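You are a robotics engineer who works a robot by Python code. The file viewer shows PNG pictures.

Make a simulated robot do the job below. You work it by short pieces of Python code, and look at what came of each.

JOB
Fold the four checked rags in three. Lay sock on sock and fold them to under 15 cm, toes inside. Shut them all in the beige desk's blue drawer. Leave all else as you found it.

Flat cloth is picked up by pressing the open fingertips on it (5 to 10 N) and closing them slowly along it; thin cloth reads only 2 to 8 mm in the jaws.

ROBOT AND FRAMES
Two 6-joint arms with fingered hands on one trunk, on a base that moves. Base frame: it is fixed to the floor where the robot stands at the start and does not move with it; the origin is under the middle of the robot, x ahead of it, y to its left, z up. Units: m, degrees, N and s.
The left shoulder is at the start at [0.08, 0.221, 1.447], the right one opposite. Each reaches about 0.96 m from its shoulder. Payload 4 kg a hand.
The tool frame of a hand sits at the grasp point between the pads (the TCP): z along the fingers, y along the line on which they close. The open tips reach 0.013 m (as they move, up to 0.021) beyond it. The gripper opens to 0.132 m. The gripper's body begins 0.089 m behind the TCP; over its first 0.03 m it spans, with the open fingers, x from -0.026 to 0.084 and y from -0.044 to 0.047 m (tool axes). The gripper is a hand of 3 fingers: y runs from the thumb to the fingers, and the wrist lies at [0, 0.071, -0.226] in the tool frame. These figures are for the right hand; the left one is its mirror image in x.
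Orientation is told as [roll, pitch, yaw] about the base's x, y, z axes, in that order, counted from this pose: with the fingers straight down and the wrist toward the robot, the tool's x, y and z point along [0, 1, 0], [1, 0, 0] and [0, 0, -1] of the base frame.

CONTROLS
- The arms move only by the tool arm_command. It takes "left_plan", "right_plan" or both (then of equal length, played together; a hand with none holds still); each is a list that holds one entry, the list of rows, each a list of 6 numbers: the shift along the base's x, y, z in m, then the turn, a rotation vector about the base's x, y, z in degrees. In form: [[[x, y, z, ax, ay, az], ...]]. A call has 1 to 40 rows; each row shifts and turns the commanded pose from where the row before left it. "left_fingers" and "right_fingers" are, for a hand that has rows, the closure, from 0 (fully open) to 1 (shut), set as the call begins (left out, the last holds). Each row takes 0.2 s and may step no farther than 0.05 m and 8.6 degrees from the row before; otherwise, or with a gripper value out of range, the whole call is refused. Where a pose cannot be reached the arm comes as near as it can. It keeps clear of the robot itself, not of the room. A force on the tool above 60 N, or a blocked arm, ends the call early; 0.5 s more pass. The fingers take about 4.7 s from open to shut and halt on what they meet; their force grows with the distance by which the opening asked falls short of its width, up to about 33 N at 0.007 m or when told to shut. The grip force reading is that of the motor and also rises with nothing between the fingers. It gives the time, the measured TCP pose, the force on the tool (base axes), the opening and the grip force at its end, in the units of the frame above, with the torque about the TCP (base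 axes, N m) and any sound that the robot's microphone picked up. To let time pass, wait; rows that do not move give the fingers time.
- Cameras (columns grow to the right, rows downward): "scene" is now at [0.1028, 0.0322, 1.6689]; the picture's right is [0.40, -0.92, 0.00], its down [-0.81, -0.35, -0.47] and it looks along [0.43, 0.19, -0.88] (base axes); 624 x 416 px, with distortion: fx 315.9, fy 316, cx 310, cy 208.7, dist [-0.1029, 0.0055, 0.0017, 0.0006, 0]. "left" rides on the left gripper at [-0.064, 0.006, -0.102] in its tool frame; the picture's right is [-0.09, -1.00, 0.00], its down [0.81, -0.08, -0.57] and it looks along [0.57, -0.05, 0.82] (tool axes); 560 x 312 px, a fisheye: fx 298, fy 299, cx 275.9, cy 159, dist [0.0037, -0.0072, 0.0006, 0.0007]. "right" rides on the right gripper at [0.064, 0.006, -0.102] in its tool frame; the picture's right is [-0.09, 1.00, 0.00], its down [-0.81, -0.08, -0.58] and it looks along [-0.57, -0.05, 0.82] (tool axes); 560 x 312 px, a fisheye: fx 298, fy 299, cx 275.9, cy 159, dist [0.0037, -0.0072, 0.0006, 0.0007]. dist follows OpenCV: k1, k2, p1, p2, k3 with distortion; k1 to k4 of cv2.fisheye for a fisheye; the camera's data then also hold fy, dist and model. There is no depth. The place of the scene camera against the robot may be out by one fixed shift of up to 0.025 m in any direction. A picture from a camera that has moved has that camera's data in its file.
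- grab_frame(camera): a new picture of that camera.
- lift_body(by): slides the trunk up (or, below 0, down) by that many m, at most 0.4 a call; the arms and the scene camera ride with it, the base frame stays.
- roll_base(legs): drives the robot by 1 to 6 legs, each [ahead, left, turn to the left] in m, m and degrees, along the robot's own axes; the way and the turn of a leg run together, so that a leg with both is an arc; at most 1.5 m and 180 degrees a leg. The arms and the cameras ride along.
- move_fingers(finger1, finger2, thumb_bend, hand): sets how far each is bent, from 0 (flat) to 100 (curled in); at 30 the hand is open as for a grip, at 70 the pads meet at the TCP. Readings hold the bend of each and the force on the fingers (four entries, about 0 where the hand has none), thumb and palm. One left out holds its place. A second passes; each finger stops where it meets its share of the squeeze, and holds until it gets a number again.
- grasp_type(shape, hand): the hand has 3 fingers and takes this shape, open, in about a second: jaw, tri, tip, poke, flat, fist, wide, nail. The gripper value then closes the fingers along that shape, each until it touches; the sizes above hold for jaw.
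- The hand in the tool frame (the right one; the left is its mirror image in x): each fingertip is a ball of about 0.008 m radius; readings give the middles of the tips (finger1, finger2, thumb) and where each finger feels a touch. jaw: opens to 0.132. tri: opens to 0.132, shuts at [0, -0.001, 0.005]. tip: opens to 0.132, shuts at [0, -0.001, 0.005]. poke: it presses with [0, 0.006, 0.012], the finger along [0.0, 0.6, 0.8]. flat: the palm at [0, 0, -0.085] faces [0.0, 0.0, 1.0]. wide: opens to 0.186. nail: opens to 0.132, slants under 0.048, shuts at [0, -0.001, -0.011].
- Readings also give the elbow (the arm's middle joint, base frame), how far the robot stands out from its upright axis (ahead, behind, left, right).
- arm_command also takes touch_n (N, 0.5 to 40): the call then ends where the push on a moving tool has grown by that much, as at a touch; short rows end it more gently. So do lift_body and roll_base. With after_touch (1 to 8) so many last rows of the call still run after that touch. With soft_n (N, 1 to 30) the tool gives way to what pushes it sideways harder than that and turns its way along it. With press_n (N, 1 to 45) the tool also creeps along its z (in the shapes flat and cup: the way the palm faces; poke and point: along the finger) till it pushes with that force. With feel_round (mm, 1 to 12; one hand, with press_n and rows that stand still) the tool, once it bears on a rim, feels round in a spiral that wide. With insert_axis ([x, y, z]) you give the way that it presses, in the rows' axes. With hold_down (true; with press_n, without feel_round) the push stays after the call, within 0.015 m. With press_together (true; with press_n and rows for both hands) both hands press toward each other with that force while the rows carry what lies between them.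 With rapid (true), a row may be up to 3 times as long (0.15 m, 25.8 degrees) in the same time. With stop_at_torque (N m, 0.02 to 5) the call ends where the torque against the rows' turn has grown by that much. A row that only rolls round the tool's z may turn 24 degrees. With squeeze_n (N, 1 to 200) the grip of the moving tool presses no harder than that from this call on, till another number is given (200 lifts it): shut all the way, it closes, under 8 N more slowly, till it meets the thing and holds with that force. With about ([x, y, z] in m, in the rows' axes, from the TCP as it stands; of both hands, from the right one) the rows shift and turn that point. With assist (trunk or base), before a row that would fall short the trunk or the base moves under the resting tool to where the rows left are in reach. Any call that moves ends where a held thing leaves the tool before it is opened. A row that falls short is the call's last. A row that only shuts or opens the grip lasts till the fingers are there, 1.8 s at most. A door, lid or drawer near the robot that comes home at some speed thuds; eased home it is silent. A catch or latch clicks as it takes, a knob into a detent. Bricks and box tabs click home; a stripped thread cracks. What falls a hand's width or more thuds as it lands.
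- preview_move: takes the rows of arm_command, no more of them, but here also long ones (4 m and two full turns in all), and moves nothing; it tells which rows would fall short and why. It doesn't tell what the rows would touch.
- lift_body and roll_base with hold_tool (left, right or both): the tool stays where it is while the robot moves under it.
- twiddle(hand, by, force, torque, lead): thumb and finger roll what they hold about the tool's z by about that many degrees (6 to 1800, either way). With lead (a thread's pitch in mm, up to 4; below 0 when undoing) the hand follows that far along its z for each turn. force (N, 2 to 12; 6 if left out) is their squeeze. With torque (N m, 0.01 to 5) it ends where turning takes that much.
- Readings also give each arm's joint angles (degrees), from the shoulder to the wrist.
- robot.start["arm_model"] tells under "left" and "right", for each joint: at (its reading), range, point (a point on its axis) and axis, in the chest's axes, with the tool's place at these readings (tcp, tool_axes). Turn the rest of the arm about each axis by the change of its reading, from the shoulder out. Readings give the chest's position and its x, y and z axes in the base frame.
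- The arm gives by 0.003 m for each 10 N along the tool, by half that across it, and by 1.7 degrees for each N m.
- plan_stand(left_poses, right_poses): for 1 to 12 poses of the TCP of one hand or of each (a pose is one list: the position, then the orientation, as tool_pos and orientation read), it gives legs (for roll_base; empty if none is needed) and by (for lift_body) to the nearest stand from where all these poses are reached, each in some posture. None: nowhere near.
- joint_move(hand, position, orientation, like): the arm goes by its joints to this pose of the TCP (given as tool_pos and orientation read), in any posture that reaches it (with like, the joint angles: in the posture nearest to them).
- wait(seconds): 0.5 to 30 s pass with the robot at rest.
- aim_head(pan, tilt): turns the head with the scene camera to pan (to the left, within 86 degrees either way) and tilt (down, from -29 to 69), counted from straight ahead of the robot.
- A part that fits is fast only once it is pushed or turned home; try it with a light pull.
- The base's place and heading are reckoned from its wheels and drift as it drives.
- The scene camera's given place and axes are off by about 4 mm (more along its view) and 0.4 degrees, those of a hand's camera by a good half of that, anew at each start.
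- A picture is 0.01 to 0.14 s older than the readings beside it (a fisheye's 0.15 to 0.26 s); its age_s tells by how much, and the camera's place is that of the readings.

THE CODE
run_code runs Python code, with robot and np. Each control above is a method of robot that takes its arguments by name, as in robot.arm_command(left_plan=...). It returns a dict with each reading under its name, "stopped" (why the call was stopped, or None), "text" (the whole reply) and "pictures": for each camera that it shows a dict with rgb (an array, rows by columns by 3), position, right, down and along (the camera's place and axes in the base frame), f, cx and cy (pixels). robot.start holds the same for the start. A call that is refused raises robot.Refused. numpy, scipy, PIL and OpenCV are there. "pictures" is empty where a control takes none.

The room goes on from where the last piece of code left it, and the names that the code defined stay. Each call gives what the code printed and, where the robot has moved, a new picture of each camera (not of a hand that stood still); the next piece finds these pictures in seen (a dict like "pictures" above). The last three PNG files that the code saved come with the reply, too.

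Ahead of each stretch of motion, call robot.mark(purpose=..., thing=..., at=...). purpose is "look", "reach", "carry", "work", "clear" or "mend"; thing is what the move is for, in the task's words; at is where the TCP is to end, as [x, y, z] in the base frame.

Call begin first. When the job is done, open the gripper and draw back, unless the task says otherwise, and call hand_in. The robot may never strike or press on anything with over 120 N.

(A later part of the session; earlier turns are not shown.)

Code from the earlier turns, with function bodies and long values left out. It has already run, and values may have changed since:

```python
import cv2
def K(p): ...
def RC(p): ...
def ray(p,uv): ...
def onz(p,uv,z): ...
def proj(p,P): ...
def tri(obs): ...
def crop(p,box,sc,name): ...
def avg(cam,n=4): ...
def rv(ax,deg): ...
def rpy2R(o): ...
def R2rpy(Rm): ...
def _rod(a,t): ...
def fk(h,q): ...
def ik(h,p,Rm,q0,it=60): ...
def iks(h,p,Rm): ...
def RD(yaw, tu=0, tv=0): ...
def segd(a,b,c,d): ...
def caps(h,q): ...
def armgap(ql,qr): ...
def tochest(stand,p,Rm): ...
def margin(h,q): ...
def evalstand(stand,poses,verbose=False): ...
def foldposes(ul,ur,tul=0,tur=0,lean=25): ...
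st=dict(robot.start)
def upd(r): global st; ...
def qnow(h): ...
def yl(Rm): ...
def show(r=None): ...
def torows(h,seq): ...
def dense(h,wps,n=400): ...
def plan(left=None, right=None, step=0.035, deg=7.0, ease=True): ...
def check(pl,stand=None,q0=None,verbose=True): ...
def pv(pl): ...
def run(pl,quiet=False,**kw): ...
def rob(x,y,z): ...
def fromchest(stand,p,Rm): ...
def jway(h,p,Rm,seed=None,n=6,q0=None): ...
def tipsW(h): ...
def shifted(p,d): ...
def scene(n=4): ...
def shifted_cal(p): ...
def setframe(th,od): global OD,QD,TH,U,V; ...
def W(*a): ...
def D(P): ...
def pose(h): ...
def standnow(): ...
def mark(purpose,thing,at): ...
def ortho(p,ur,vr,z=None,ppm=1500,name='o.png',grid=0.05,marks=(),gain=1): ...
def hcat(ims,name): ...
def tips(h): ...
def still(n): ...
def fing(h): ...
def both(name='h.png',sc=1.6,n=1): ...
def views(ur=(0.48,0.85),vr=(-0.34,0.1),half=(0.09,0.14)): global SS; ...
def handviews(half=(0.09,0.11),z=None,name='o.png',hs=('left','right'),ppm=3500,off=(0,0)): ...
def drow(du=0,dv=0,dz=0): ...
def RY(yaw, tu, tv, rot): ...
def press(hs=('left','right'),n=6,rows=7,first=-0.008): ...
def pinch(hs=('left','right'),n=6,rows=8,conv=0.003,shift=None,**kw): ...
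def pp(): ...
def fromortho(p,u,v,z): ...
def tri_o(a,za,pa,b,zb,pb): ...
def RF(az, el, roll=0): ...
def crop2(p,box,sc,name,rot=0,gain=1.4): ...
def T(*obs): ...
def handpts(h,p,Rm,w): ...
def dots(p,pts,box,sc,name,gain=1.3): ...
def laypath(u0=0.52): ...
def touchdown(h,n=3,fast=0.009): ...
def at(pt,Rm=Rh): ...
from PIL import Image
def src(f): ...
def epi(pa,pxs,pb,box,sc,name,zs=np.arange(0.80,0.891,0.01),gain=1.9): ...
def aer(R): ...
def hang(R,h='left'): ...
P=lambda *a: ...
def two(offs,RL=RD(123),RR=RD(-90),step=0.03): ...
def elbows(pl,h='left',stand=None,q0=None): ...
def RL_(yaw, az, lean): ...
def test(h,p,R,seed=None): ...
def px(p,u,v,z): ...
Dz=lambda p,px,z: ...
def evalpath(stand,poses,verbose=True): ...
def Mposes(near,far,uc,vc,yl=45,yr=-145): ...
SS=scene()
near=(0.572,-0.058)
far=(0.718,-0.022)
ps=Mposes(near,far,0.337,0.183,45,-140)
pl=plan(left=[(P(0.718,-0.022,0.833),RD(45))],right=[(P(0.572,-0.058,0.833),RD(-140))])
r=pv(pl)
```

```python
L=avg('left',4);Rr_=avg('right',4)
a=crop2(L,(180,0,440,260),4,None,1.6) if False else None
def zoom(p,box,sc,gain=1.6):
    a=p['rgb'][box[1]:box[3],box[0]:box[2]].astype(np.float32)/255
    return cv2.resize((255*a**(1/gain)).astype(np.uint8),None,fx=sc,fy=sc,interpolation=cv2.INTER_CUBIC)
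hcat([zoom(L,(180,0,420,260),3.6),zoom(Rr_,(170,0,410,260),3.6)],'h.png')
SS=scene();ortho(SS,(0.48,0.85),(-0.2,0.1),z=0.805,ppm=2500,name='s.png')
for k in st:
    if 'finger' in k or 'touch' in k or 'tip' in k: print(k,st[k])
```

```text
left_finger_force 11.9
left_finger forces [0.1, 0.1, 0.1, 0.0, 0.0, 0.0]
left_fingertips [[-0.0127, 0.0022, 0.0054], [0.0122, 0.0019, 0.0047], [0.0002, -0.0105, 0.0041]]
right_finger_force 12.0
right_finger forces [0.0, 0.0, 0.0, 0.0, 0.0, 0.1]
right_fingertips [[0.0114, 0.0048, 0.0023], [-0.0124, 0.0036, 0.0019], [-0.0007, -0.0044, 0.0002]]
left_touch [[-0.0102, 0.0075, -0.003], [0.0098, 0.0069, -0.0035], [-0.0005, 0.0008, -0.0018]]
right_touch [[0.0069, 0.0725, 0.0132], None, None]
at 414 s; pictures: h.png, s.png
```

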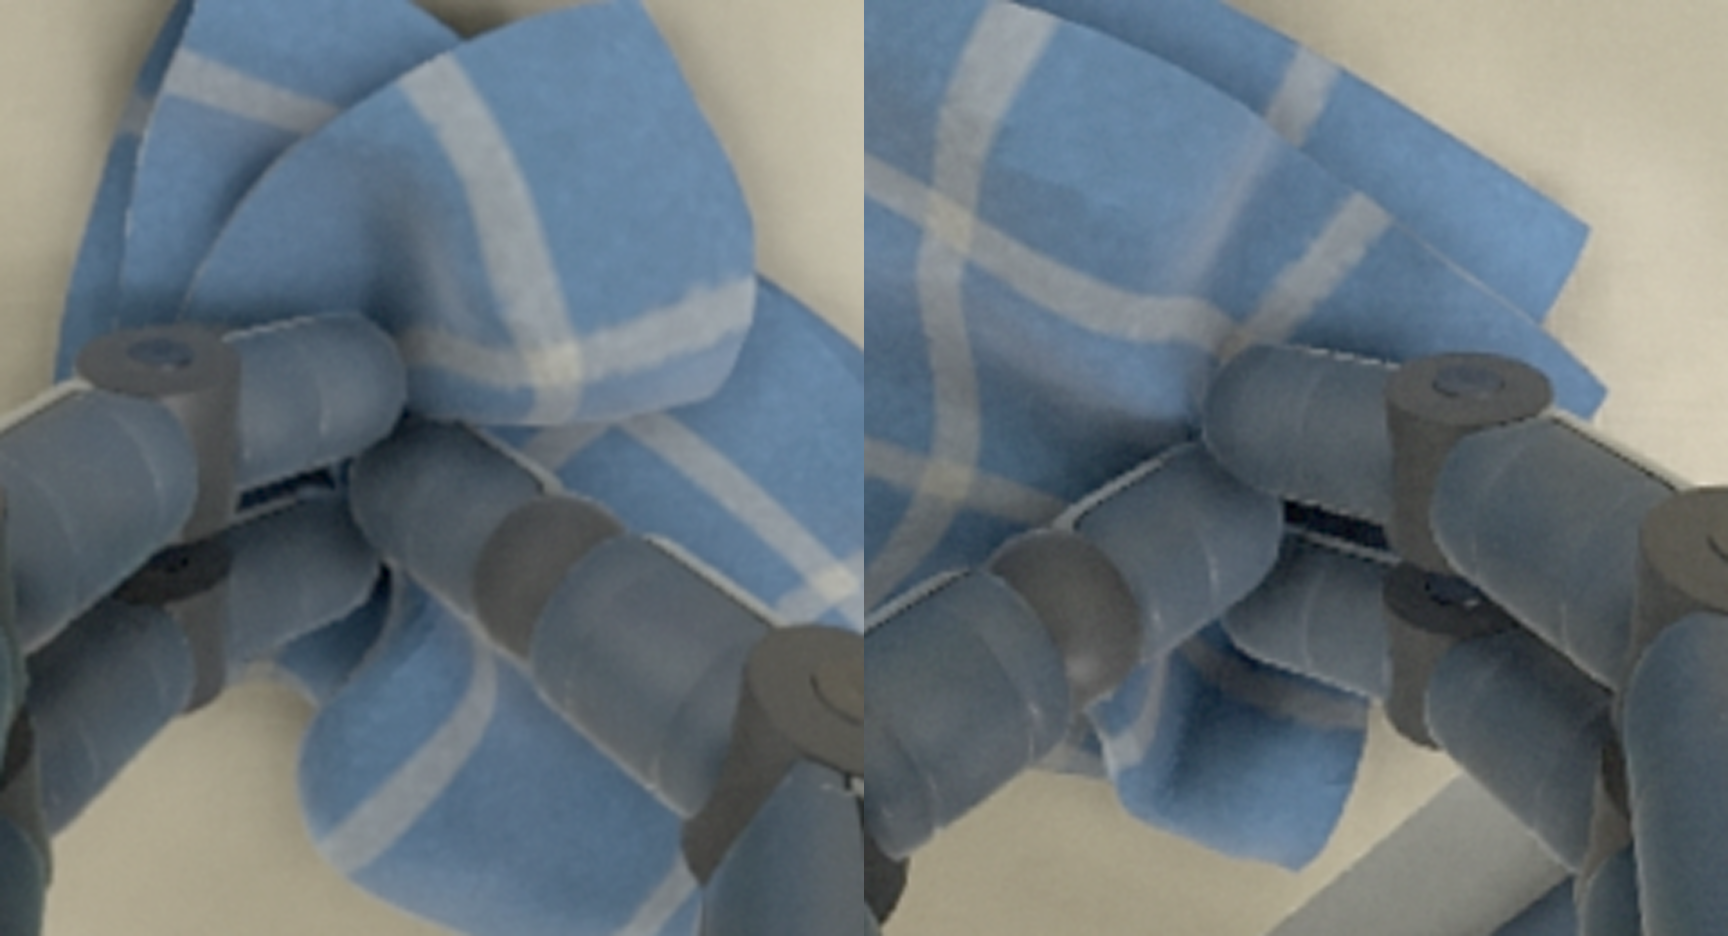

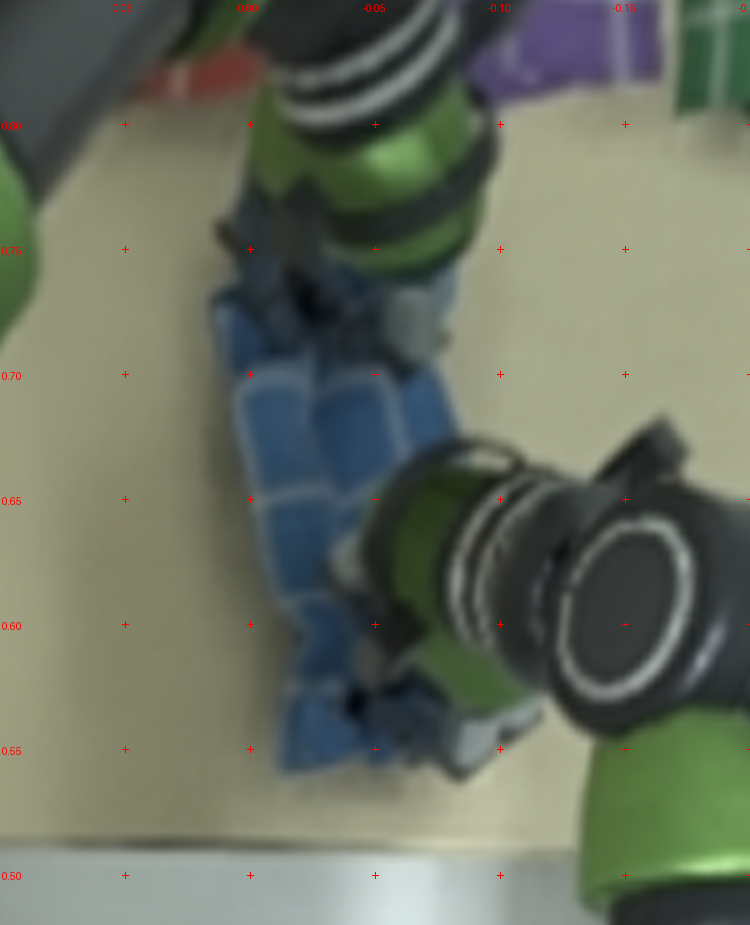

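```python
mark('carry','blue rag',(0.337,0.258,0.635))
pl=plan(left=[(pose('left')[0]+[0,0,0.025],None)],right=[(pose('right')[0]+[0,0,0.027],None)],step=0.012)
run(pl)
L=avg('left',3);Rr_=avg('right',3)
hcat([zoom(L,(130,0,470,312),2.6),zoom(Rr_,(100,0,440,312),2.6)],'h.png')
for k in st:
    if 'finger' in k or 'touch' in k or 'tip' in k: print(k,st[k])
```

```text
STOPPED: stopped in row 4 (right hand): the held thing left the tool; the commanded pose is now the measured one
l [ 0.7154 -0.0225  0.8372] [45.   0.1  0.1] F [-0.1  0.4 -0.3] w 0.0 g 12.3 q [-33.  36.  44.  39. -89.  74.]
r [ 0.5732 -0.0574  0.8386] [-140.3    0.1   -0.2] F [-0.2 -0.2 -0.3] w 0.0 g 0.0 q [  1. -22. 115.  28. -64. 134.]
left_finger_force 12.3
left_finger forces [0.1, 0.0, 0.0, 0.0, 0.0, 0.0]
left_fingertips [[-0.0117, 0.0012, 0.0035], [0.012, 0.0031, 0.0047], [0.0002, -0.0105, 0.0041]]
right_finger_force 0.0
right_finger forces [0.0, 0.0, 0.0, 0.0, 0.0, 0.0]
right_fingertips [[0.0116, 0.0063, 0.0045], [-0.012, 0.0064, 0.0051], [0.0001, -0.0085, 0.0039]]
left_touch [[-0.0102, 0.0075, -0.003], [0.0098, 0.0069, -0.0035], [-0.0005, 0.0008, -0.0018]]
right_touch [[0.0069, 0.0725, 0.0132], None, None]
at 419 s; pictures: scene, right, left, h.png
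```

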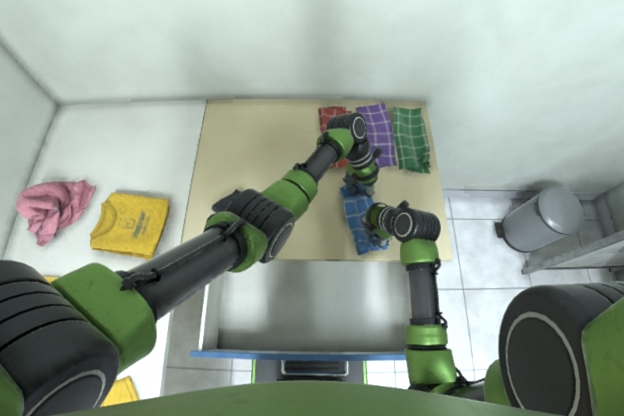

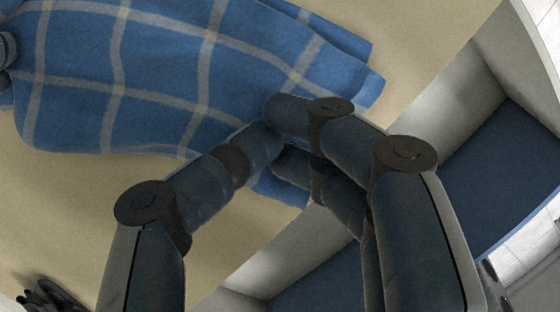

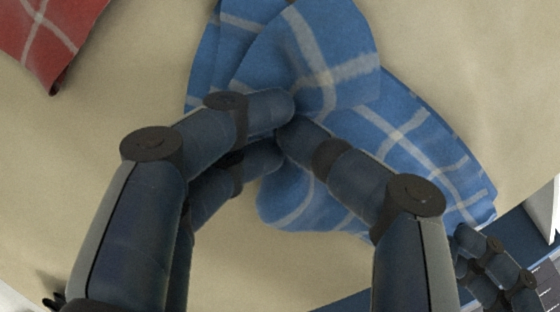

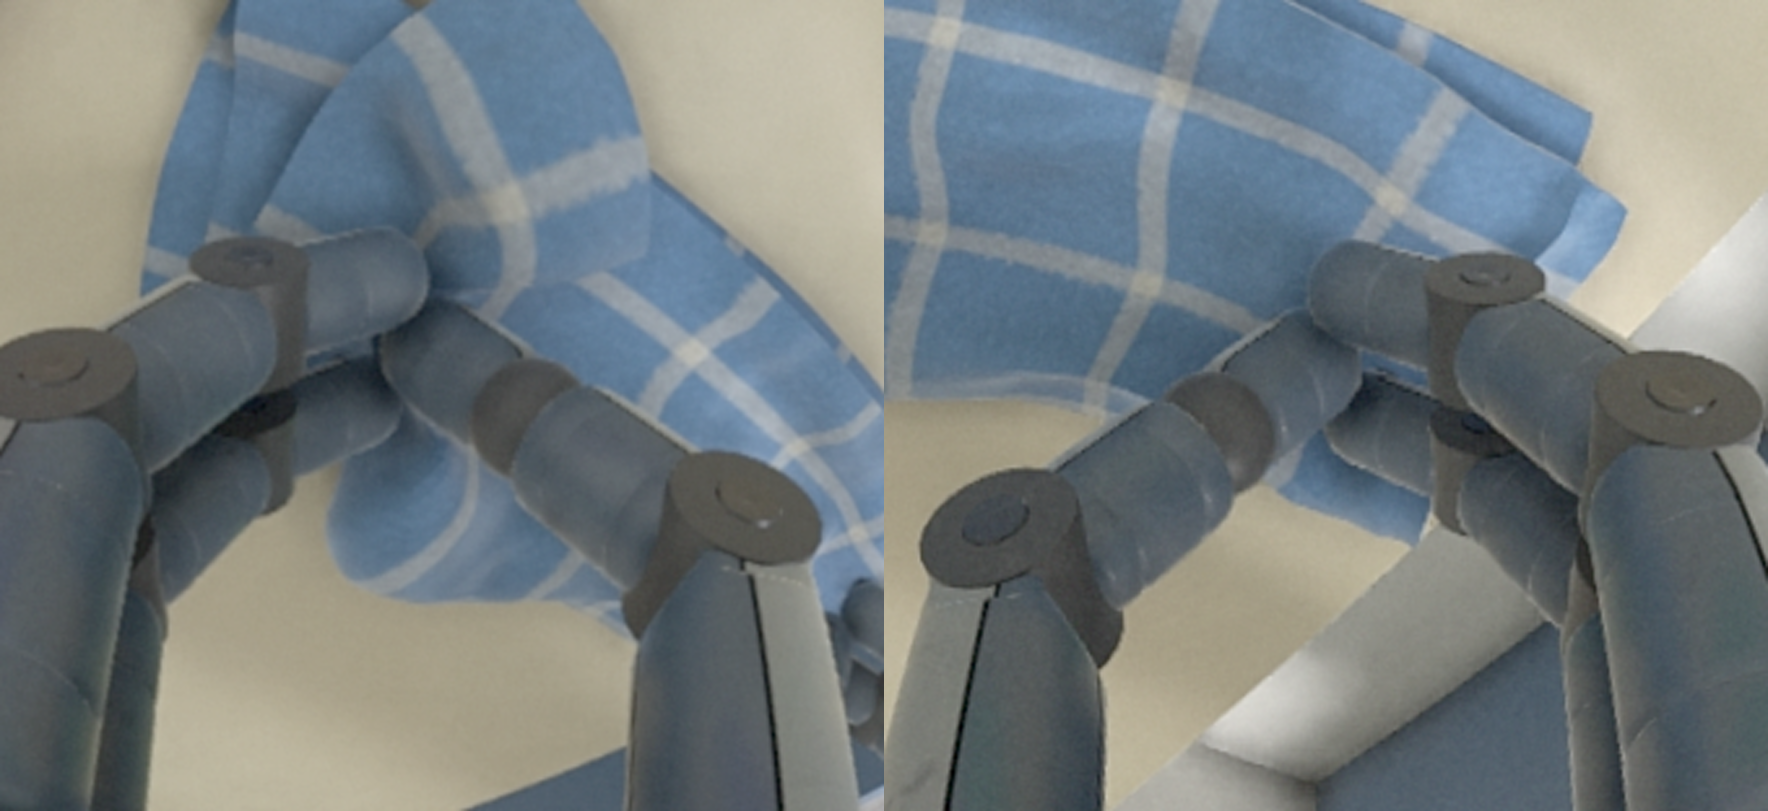

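```python
SS=scene(6)
Image.fromarray(zoom(SS,(320,150,420,270),8,1.3)).save('a.png')
L=avg('left',4);Rr_=avg('right',4)
Image.fromarray(zoom(Rr_,(0,0,400,230),4)).save('s.png')
Image.fromarray(zoom(L,(150,0,540,280),4)).save('h.png')
```

```text
at 430 s; pictures: a.png, s.png, h.png
```

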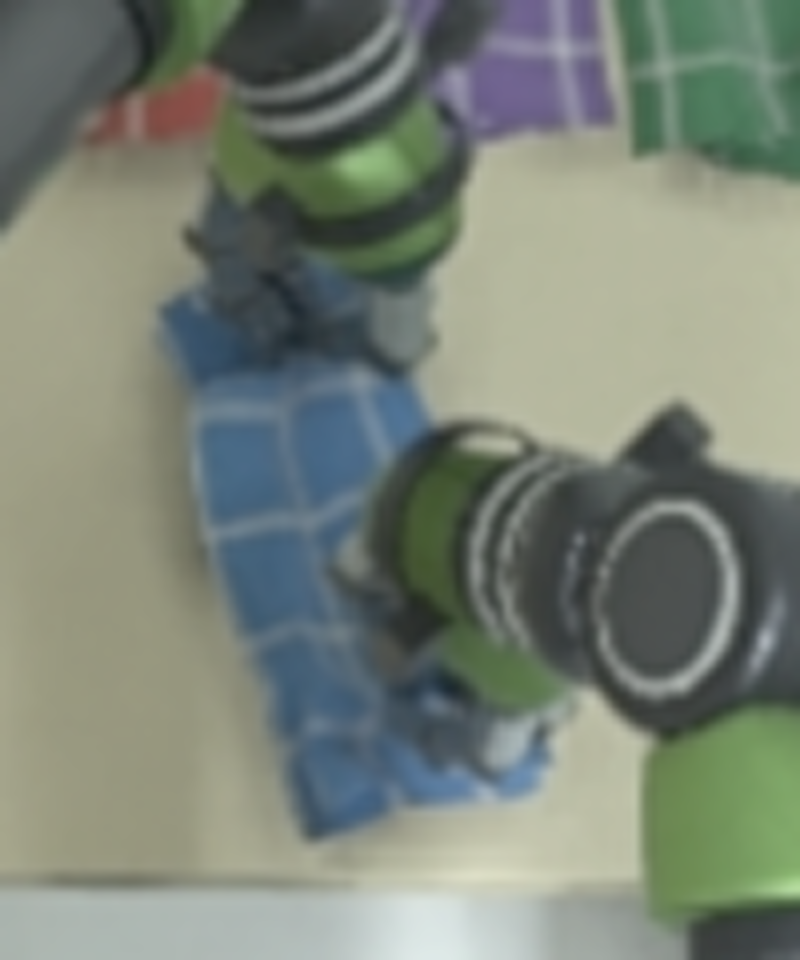

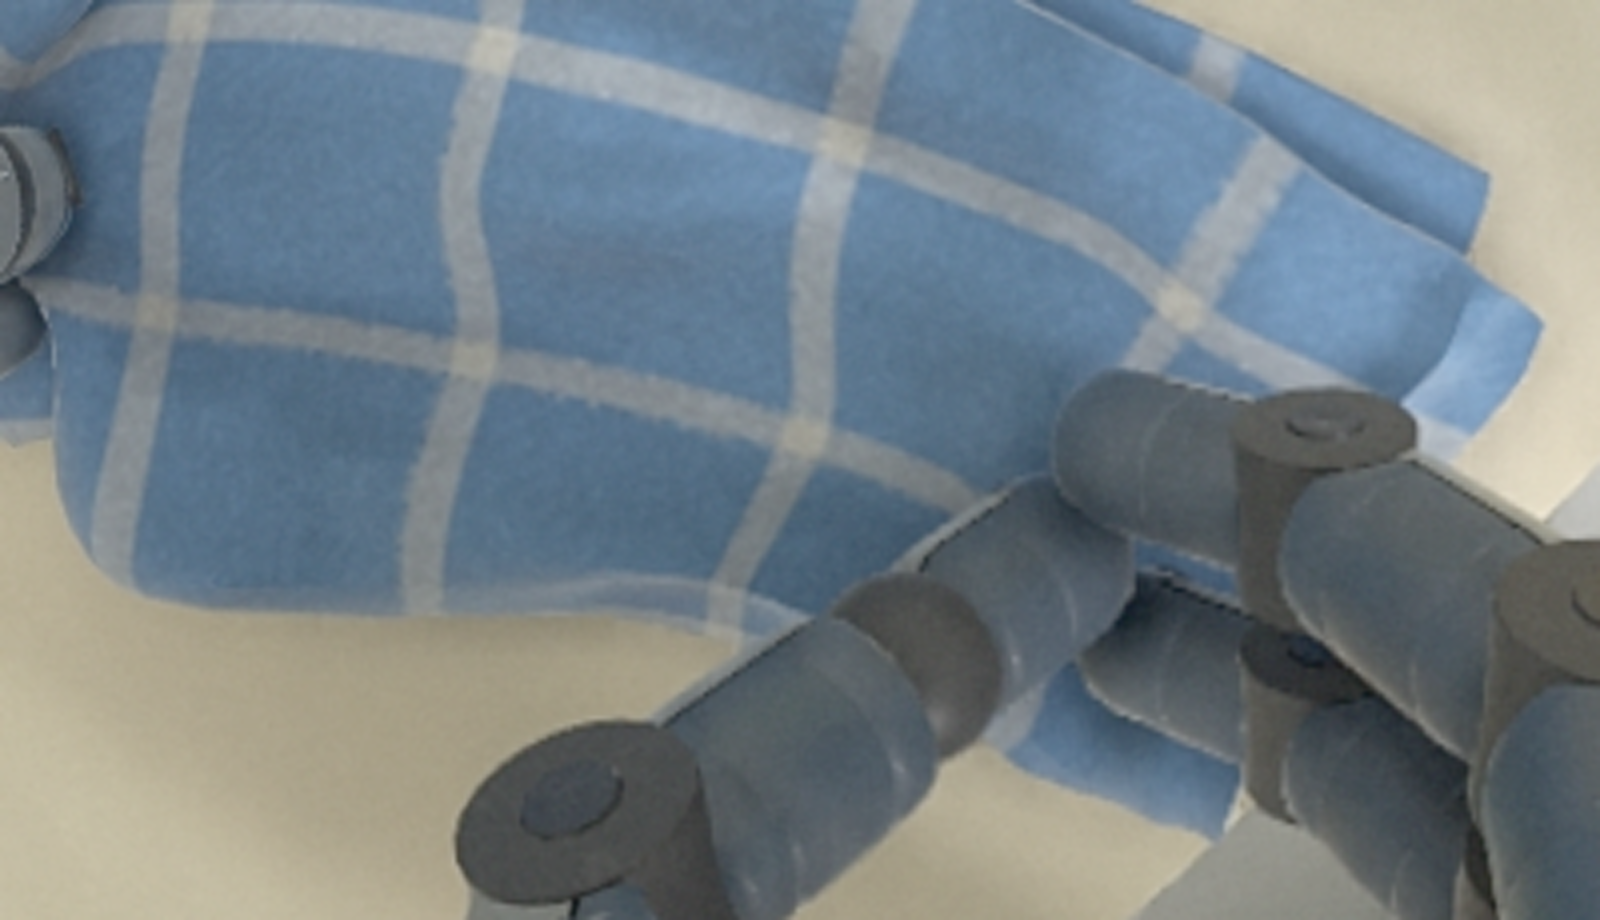

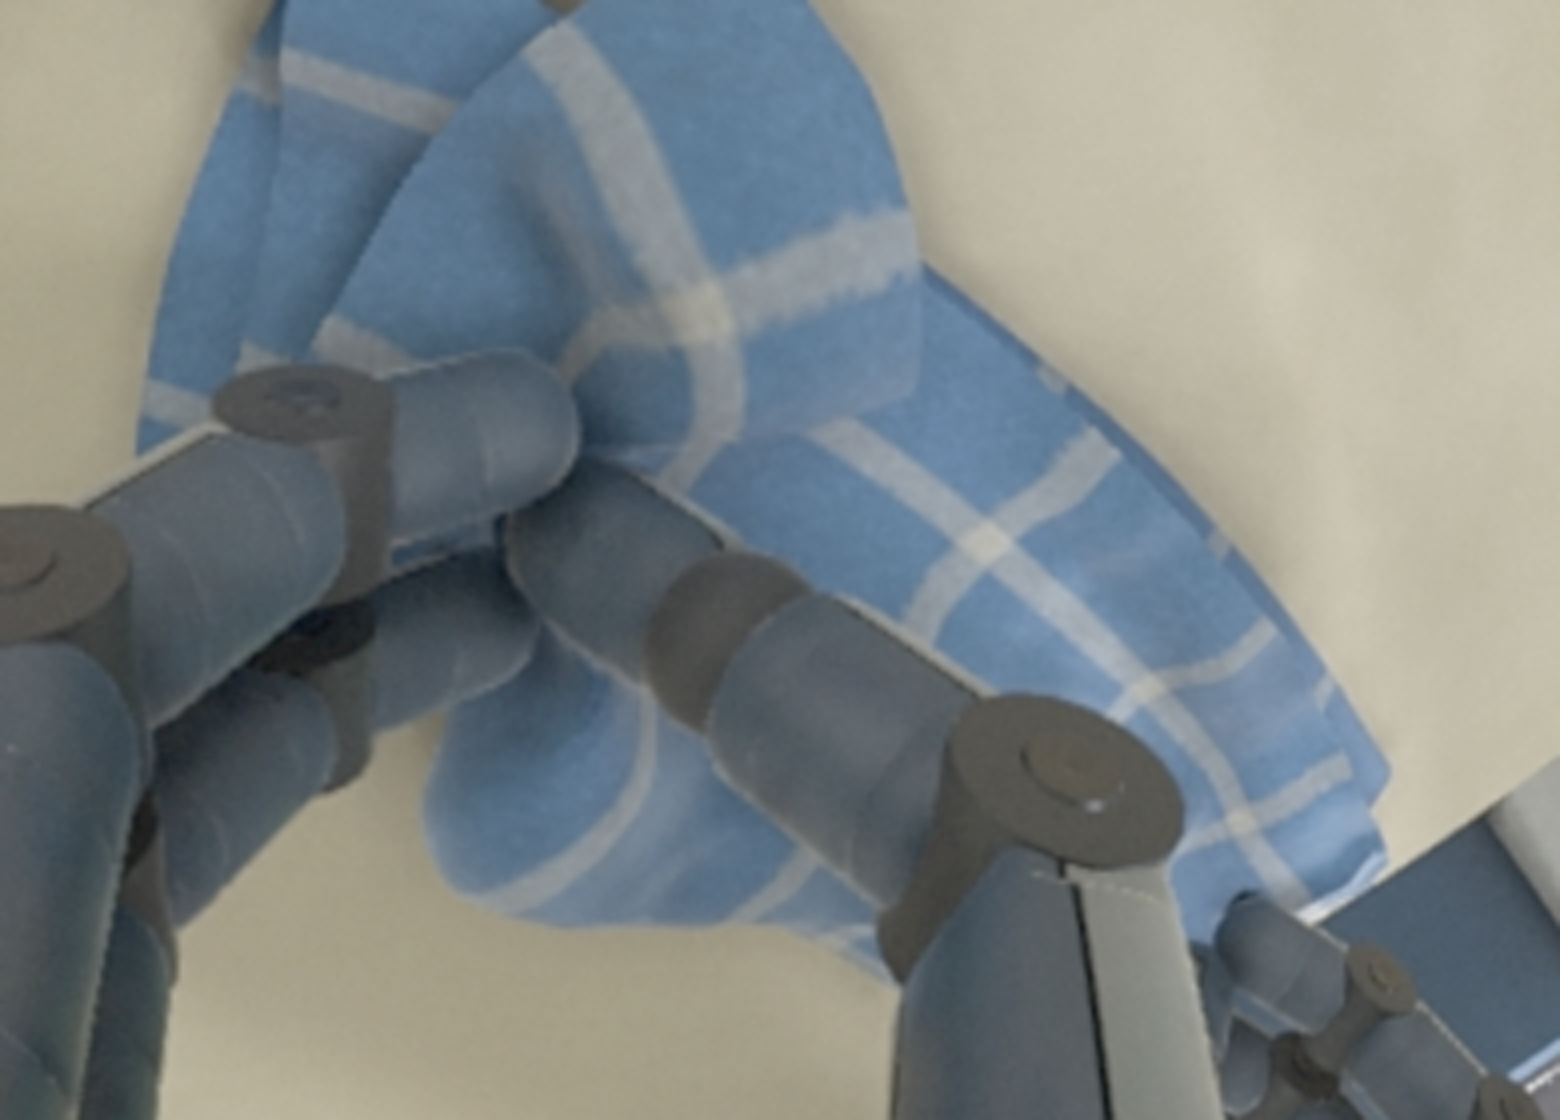

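```python
near=(0.572,-0.058);far=(0.725,-0.022)
for yl_,yr_ in [(70,-108),(80,-100),(90,-78),(102,-78),(70,-78),(-78,-78),(60,-90)]:
    for uc,vc in [(0.34,0.183),(0.44,0.183)]:
        print(yl_,yr_,uc,vc,evalpath(standnow(),Mposes(near,far,uc,vc,yl_,yr_),False))
print(evalpath(standnow(),Mposes(near,far,0.34,0.183,80,-85),True))
print([ (j['range']) for j in robot.start['arm_model']['left']['joints']] if 'joints' in robot.start['arm_model']['left'] else robot.start['arm_model']['left'])
```

```text
70 -108 0.34 0.183 (-1, np.float64(0.215), np.float64(-0.034))
70 -108 0.44 0.183 (8, np.float64(0.215), np.float64(0.046))
80 -100 0.34 0.183 (-1, np.float64(0.216), np.float64(-0.049))
80 -100 0.44 0.183 (-1, np.float64(0.216), np.float64(0.039))
90 -78 0.34 0.183 (-1, np.float64(0.219), np.float64(-0.067))
90 -78 0.44 0.183 (-1, np.float64(0.219), np.float64(0.013))
102 -78 0.34 0.183 (-1, np.float64(0.219), np.float64(-0.074))
102 -78 0.44 0.183 (-1, np.float64(0.219), np.float64(-0.0))
70 -78 0.34 0.183 (-1, np.float64(0.219), np.float64(-0.049))
70 -78 0.44 0.183 (-1, np.float64(0.219), np.float64(0.013))
-78 -78 0.34 0.183 (-1, np.float64(0.219), np.float64(-0.021))
-78 -78 0.44 0.183 (-1, np.float64(0.219), np.float64(-0.021))
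60 -90 0.34 0.183 (-1, np.float64(0.217), np.float64(0.029))
60 -90 0.44 0.183 (-1, np.float64(0.217), np.float64(0.029))
    l m 46 q[-33, 28, 53, 40, -69, 102] el(0.26,0.11) | r m 16 q[5, -12, 104, 40, -98, 83] el(0.04,-0.22) gap 0.030
    l m 37 q[-31, 15, 85, 34, -78, 122] el(0.19,0.15) | r m  3 q[1, -14, 117, 41, -112, 85] el(0.03,-0.22) gap 0.030
    l m 18 q[-29, -20, 121, 17, -65, 153] el(-0.00,0.26) | r m -1 q[-19, -20, 121, 39, -115, 72] el(-0.01,-0.25) gap 0.023
    l m -1 q[-28, -42, 126, -4, -44, 172] el(-0.12,0.32) | r m -1 q[-40, -12, 107, 34, -115, 59] el(0.05,-0.25) gap 0.026
    l m -1 q[-96, -21, 83, -46, -59, 172] el(0.09,0.32) | r m 34 q[-56, -11, 70, 36, -81, 51] el(0.06,-0.25) gap -0.053
(-1, np.float64(0.218), np.float64(-0.053))
{'at': [28.01, -17.35, 0.0, 97.63, -19.41, -115.19, -30.81], 'range': [[-107.0, 107.0], [-66.0, 124.0], [0.0, 0.0], [2.0, 147.0], [-164.0, 164.0], [-115.0, 115.0], [-172.0, 172.0]], 'point': [[0.0781, 0.2198, 0.104], [0.0782, 0.2198, 0.0004], [0.0488, 0.2041, -0.107], [0.0119, 0.1846, -0.369], [0.1016, 0.2323, -0.4247], [0.304, 0.3399, -0.4637], [0.2593, 0.34, -0.5176]], 'axis': [[-0.0012, -0.0007, 1.0], [0.4697, -0.8828, 0.0], [0.0, 0.0, 0.0], [0.4697, -0.8828, 0.0], [-0.8704, -0.463, 0.1676], [0.3938, -0.8588, -0.3276], [0.638, -0.0012, 0.7701]], 'slides': [False, False, False, False, False, False, False], 'tcp': [0.2347, 0.3402, -0.6897], 'tool_axes': [[0.0007, 1.0, 0.0011], [1.0, -0.0007, 0.0063], [0.0063, 0.0011, -1.0]]}
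at 430 s; pictures: none, as the robot has not moved
```

```python
import itertools,time
t0=time.time()
near=(0.575,-0.057);far=(0.72,-0.023)
s0=standnow()
for yl_,yr_ in [(57,-115),(62,-115),(65,-110),(57,-105)]:
    print(yl_,yr_,evalpath(s0,Mposes(near,far,0.44,0.183,yl_,yr_),False))
print(evalpath(s0,Mposes(near,far,0.44,0.183,65,-112),True))
print(time.time()-t0)
```

```text
57 -115 (12, np.float64(0.216), np.float64(0.045))
62 -115 (12, np.float64(0.216), np.float64(0.045))
65 -110 (9, np.float64(0.216), np.float64(0.04))
57 -105 (6, np.float64(0.216), np.float64(0.035))
    l m 38 q[-32, 32, 47, 41, -77, 89] el(0.27,0.10) | r m 35 q[4, -17, 108, 39, -80, 104] el(0.01,-0.22) gap 0.042
    l m 28 q[-30, 17, 82, 38, -86, 109] el(0.20,0.15) | r m 21 q[1, -19, 121, 39, -94, 105] el(-0.00,-0.22) gap 0.042
    l m 27 q[-27, -18, 120, 27, -72, 136] el(0.01,0.26) | r m 13 q[-17, -25, 124, 41, -102, 91] el(-0.04,-0.26) gap 0.042
    l m 16 q[-21, -42, 125, 16, -46, 156] el(-0.13,0.30) | r m 10 q[-38, -16, 111, 39, -105, 80] el(0.03,-0.26) gap 0.042
    l m 38 q[-21, -27, 80, 38, -18, 130] el(-0.05,0.27) | r m 38 q[-38, -5, 64, 39, -76, 57] el(0.08,-0.22) gap 0.042
(10, np.float64(0.216), np.float64(0.042))
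0.09169650077819824
at 430 s; pictures: none, as the robot has not moved
```

```python
mark('mend','blue rag',(0.718,-0.022,0.82))
pl=plan(left=[(P(0.717,-0.022,0.819),RD(45))],right=[(P(0.577,-0.057,0.85),RD(-112))],step=0.012)
r=pv(pl)
if 'every row' in r['text']:
    run(pl,right_fingers=0.55)
    rr=[drow(0.002,0.0006,0)]*3+[drow()]*7
    r=upd(robot.arm_command(left_plan=[rr],left_fingers=0.6,press_n=4));show(r)
    both()
```

```text
every row is in reach
left fingertips at the last pose, as now bent (base frame): [[0.684, 0.24, 0.816], [0.663, 0.251, 0.815], [0.669, 0.234, 0.816]]
right fingertips at the last pose, as now bent (base frame): [[0.567, 0.156, 0.845], [0.543, 0.157, 0.845], [0.555, 0.165, 0.846]]
l [ 0.7174 -0.0224  0.8197] [45.   0.1  0.1] F [-0.2  0.5  0.1] w 0.0 g 12.3 q [-33.  38.  36.  39. -86.  71.]
r [ 0.5773 -0.0565  0.8502] [-112.1    0.     0.1] F [-0.7 -0.8 -0.7] w 0.059 g 0.1 q [  4. -17. 113.  38. -84. 107.]
l [ 0.7233 -0.0208  0.8166] [45.1 -0.2 -0.1] F [-0.4  0.5  4.3] w 0.0525 g 0.1 q [-32.  40.  32.  39. -84.  69.]
r [ 0.577  -0.0564  0.8503] [-112.1    0.     0.1] F [-0.7 -0.7 -0.5] w 0.059 g 0.1 q [  4. -17. 113.  38. -84. 107.]
at 435 s; pictures: scene, right, left, h.png
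```

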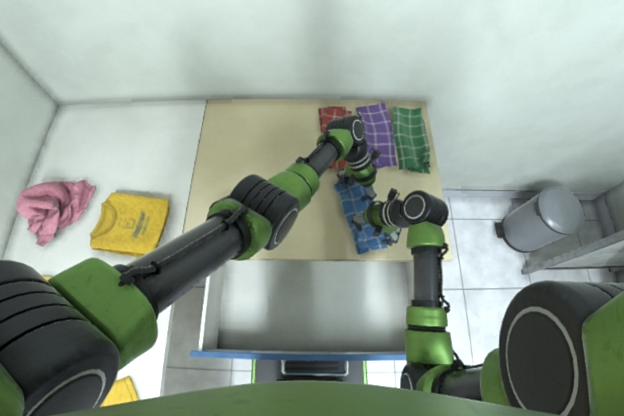

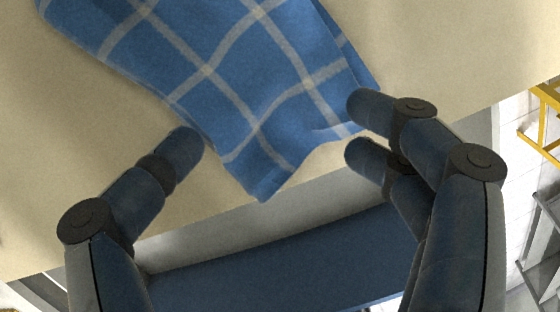

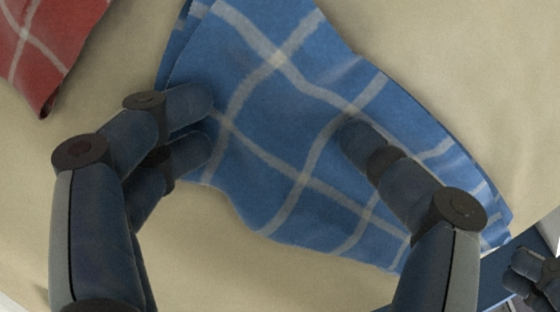

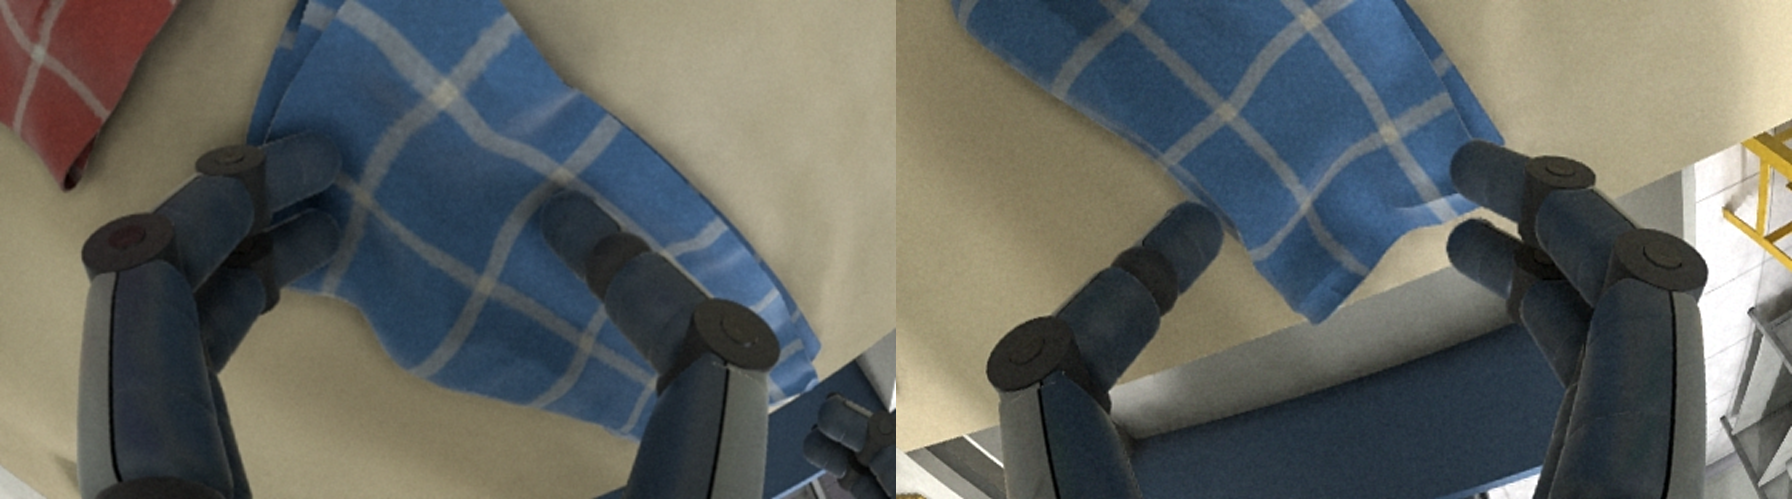

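```python
pl=plan(left=[(P(0.723,-0.021,0.84),RD(47)),(P(0.72,-0.023,0.85),RD(65))],step=0.015)
run(pl,left_fingers=0.55)
views(ur=(0.48,0.85),vr=(-0.2,0.1),half=(0.08,0.1))
```

```text
l [ 0.7195 -0.0221  0.8485] [64.9  0.1  0. ] F [ 0.   0.1 -0.6] w 0.0601 g 0.0 q [-32.  30.  56.  40. -82.  93.]
r [ 0.5771 -0.0565  0.8502] [-112.1    0.     0.1] F [-0.7 -0.5 -0.3] w 0.059 g 0.1 q [  4. -17. 113.  38. -84. 107.]
at 437 s; pictures: scene, left, s.png, o.png
```

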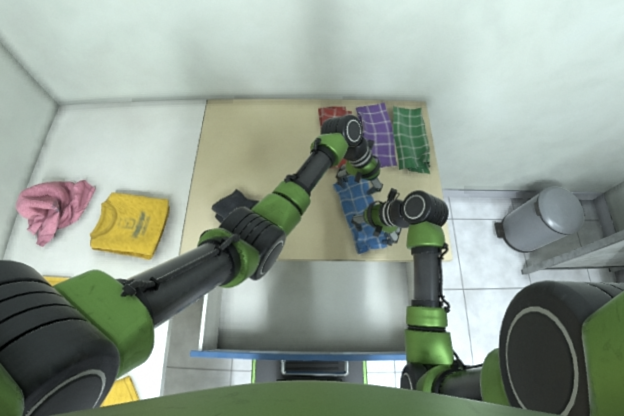

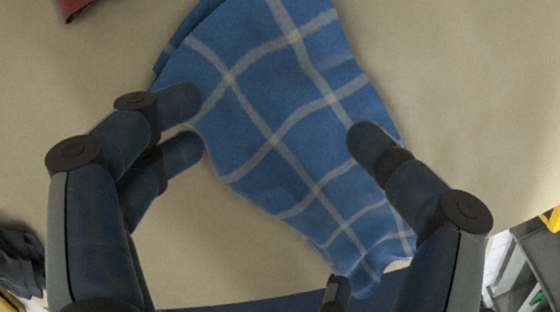

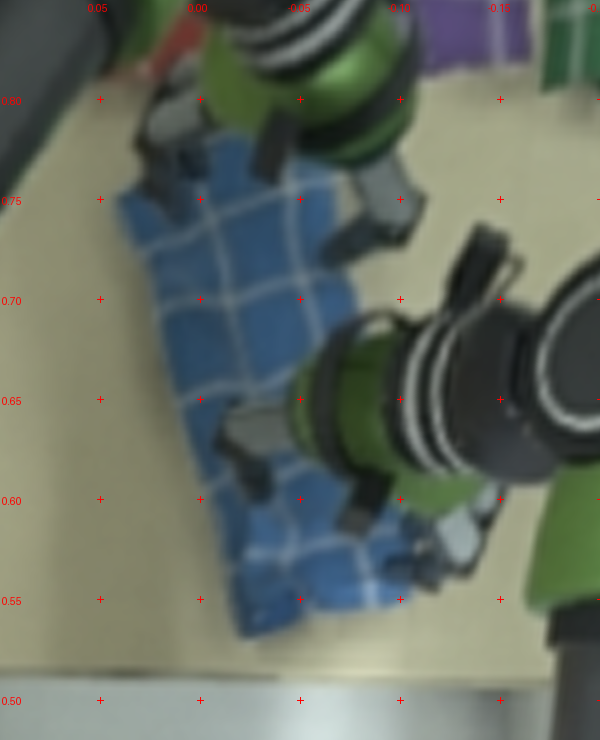

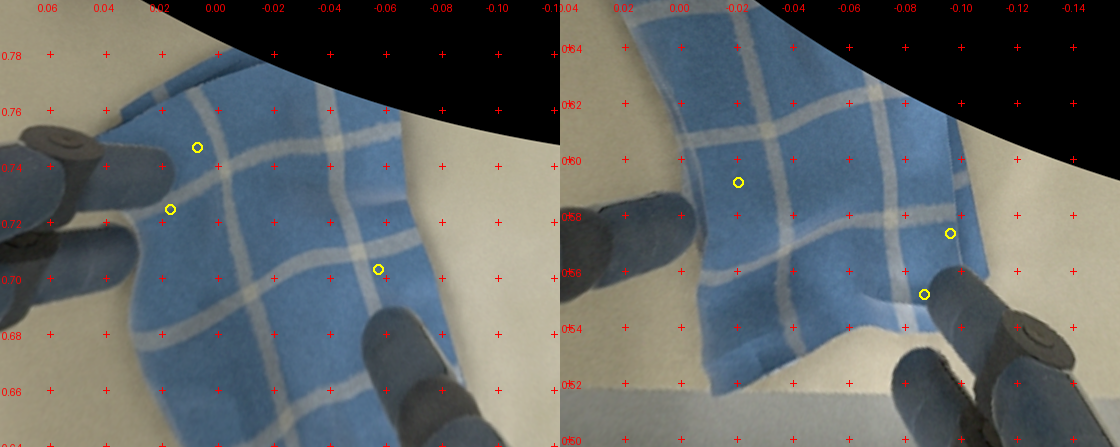

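```python
mark('reach','blue rag',(0.725,-0.019,0.815))
pl=plan(left=[(P(0.726,-0.018,0.832),RD(65))],right=[(P(0.581,-0.051,0.832),RD(-112))],step=0.015)
q,e,g=check(pl)
run(pl,quiet=True)
press(n=9)
pinch(n=9,rows=10,squeeze_n=14,conv=0.0)
L=avg('left',2);Rr_=avg('right',2)
hcat([zoom(L,(130,0,470,312),2.6),zoom(Rr_,(100,0,440,312),2.6)],'h.png')
print(st['left_fingertips'],st['right_fingertips'])
```

```text
rows 2 {'left': {'margin': 35, 'err': 0.0, 'jump': 3, 'q': [-32.0, 31.0, 50.0, 41.0, -79.0, 89.0]}, 'right': {'margin': 33, 'err': 0.0002, 'jump': 2, 'q': [3.0, -16.0, 109.0, 38.0, -81.0, 107.0]}} gap 0.041 max u 0.810
l [ 0.7265 -0.0181  0.8165] [65.  -0.3 -0.1] F [-1.1  0.7  8.8] w 0.0588 g 0.2 q [-32.  33.  45.  41. -76.  87.]
r [ 0.5808 -0.0508  0.817 ] [-112.2    0.1    0.4] F [-1.3  0.2 10.2] w 0.0588 g 0.1 q [  3. -16. 107.  38. -79. 105.]
l [ 0.7265 -0.0189  0.8159] [64.9 -0.1  0.3] F [-0.3  0.8  9.9] w 0.0032 g 14.4 q [-32.  33.  44.  41. -76.  87.]
r [ 0.5816 -0.0508  0.817 ] [-112.2   -0.2    0.1] F [ 1.3 -1.   9.3] w 0.0023 g 14.1 q [  3. -16. 107.  38. -78. 105.]
[[-0.0122, 0.0071, 0.0036], [0.0115, 0.006, 0.0055], [0.0001, -0.0124, 0.0049]] [[0.0123, 0.0038, 0.005], [-0.0115, 0.0048, 0.0033], [-0.0002, -0.0139, 0.0039]]
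at 446 s; pictures: scene, right, left, h.png
```

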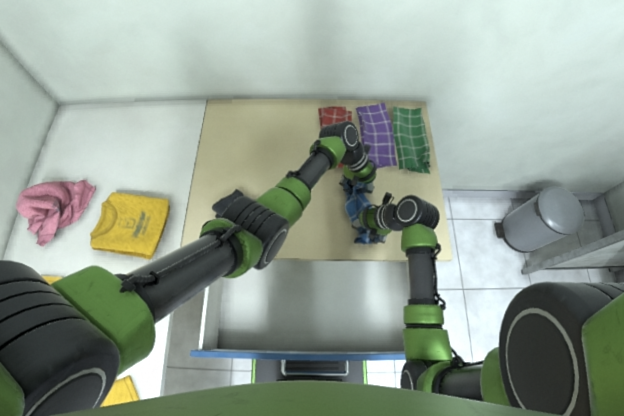

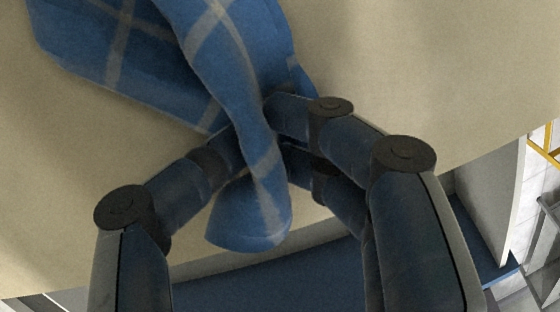

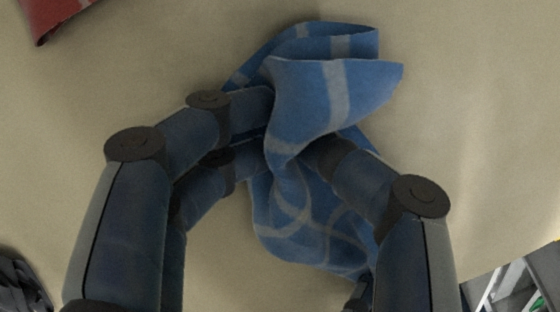

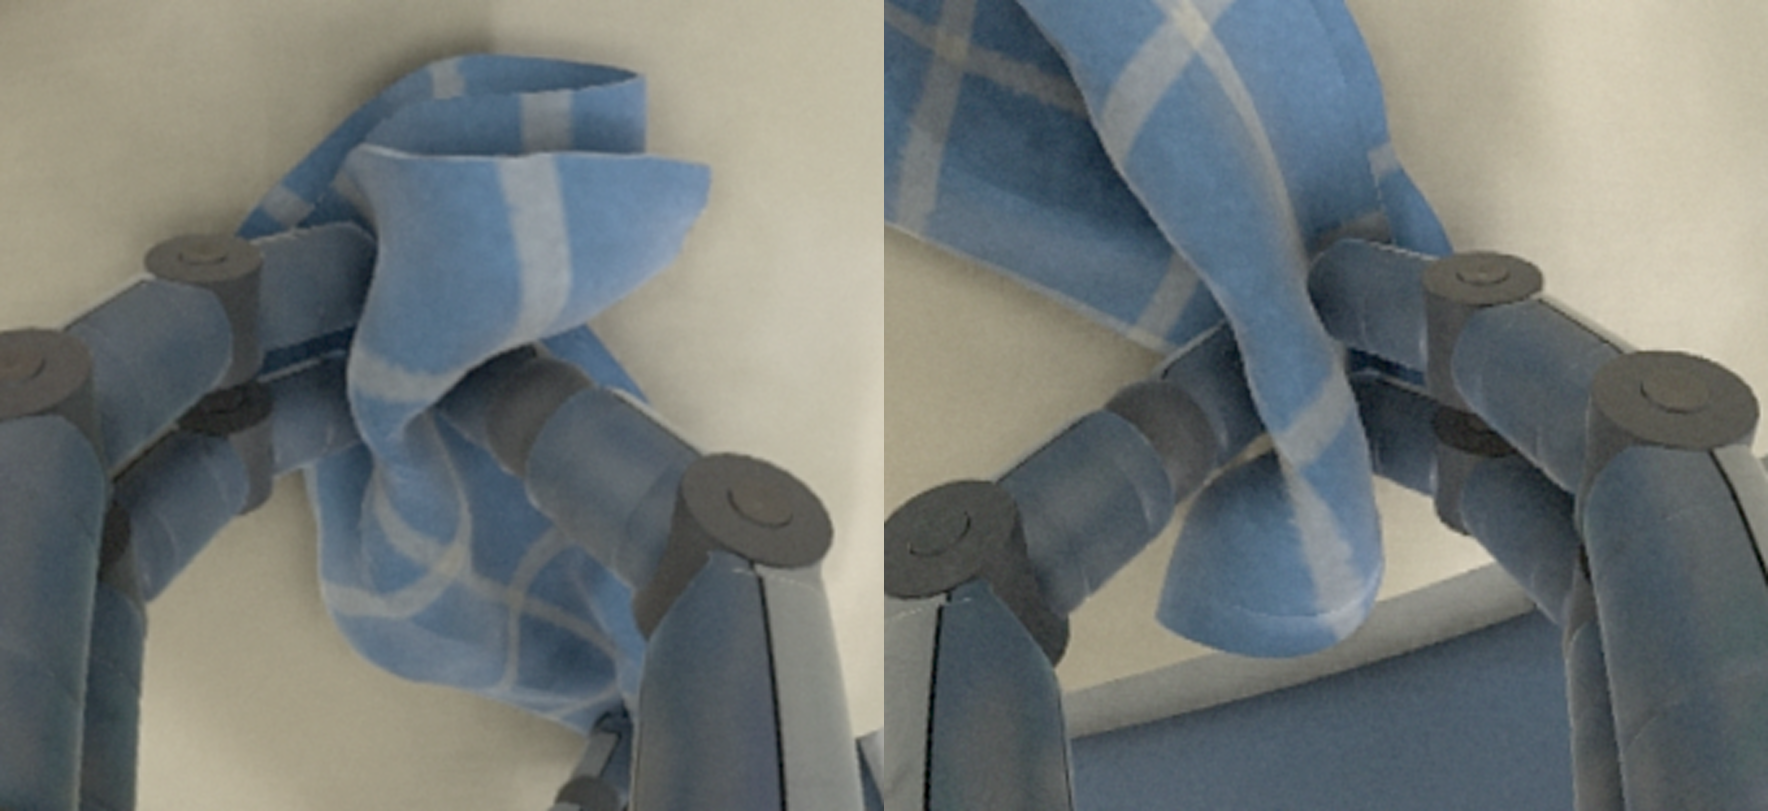

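```python
BOX={'desk':((0.517,-0.297,0.775),(1.1,0.487,0.80)),'panel':((0.248,-0.25,0.58),(0.275,0.45,0.77)),'lwall':((0.27,0.41,0.58),(0.7,0.43,0.75)),'rwall':((0.27,-0.23,0.58),(0.7,-0.21,0.75))}
def capsW(h,q,stand,w=0.0):
    Q=rv([0,0,1],stand[2]);o=np.array([stand[0],stand[1],stand[3]])
    Pp,Rm,pts,axs=fk(h,q);sx=1 if h=='right' else -1
    T_=lambda x,y,z:Pp+Rm@np.array([x*sx,y,z])
    c=caps(h,q)[1:]
    k=0.042+w*0.45
    c+=[(T_(0.012,k,-0.04),T_(0.012,0.03,-0.09),0.014),(T_(-0.012,k,-0.04),T_(-0.012,0.03,-0.09),0.014),(T_(0,-k,-0.04),T_(0,-0.03,-0.09),0.014)]
    return [(Q@a+o,Q@b+o,r) for a,b,r in c]
def clear(pl,stand=None,w=0.0,q0=None,skip=0):
    stand=stand or standnow();out={}
    for h in pl:
        q=qnow(h) if q0 is None else q0[h]
        for i,(p,R) in enumerate(pl[h]):
            q,e=ik(h,*tochest(stand,p,R),q)
            if i<skip: continue
            for j,(a,b,r) in enumerate(capsW(h,q,stand,w)):
                if j==4: continue
                S=a+np.linspace(0,1,12)[:,None]*(b-a)
                for n,(lo,hi) in BOX.items():
                    d=np.linalg.norm(np.maximum(np.maximum(np.array(lo)-S,S-np.array(hi)),0),axis=1).min()-r
                    if d<out.get((h[0],n),(9,))[0]: out[(h[0],n)]=(round(float(d),3),i,j)
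    print({k:v for k,v in out.items() if v[0]<0.05});return out
def carry2(uc,vc,zend=0.665,tl=0,tr=0,umid=0.42):
    pl_,Rl=pose('left');pr_,Rr=pose('right');d=(pl_-pr_)[:2];Ln=np.linalg.norm(d);a0=np.degrees(np.arctan2(d[1],d[0]));c0=(pl_+pr_)[:2]/2
    Lw=[];Rw=[]
    for t,u,z,k in [(0.02,c0[0]-0.004,0.855,0),(0.2,c0[0]-0.045,0.885,0),(0.62,0.50,0.88,0.4),(0.97,umid,0.82,1),(1,umid*0.5+uc*0.5,0.74,1),(1,uc,zend,1)]:
        a=a0+(90-a0)*t;c=np.array([u,c0[1]+(vc-c0[1])*t]);e=np.array([np.cos(np.radians(a)),np.sin(np.radians(a))])*Ln/2
        Lw.append((P(*(c+e),z),rv([0,1,0],tl*k)@rv([0,0,1],a-a0)@Rl));Rw.append((P(*(c-e),z),rv([0,1,0],tr*k)@rv([0,0,1],a-a0)@Rr))
    return plan(left=Lw,right=Rw,step=0.03,deg=6)
pl=carry2(0.425,0.183,tr=-5);check(pl);clear(pl,skip=5);r=pv(pl)
pe={h:[(pl[h][-1][0]*[1,1,0]+[0.003,0,0.63],pl[h][-1][1])] for h in pl}
clear(pe,q0=check(pl,verbose=False)[0],w=0.06)
```

```text
rows 23 {'left': {'margin': 13, 'err': 0.0002, 'jump': 11, 'q': [-25.0, -32.0, 89.0, 25.0, -19.0, 147.0]}, 'right': {'margin': 15, 'err': 0.0, 'jump': 7, 'q': [-42.0, -12.0, 78.0, 37.0, -75.0, 63.0]}} gap 0.037 max u 0.809
{('l', 'desk'): (0.037, 22, 5), ('r', 'desk'): (0.038, 21, 5)}
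every row is in reach
left fingertips at the last pose, as now bent (base frame): [[0.295, 0.411, 0.657], [0.289, 0.388, 0.656], [0.31, 0.394, 0.657]]
right fingertips at the last pose, as now bent (base frame): [[0.36, 0.27, 0.658], [0.355, 0.246, 0.658], [0.34, 0.262, 0.657]]
{('l', 'desk'): (0.047, 0, 3), ('r', 'desk'): (0.019, 0, 2)}
at 446 s; pictures: scene
```

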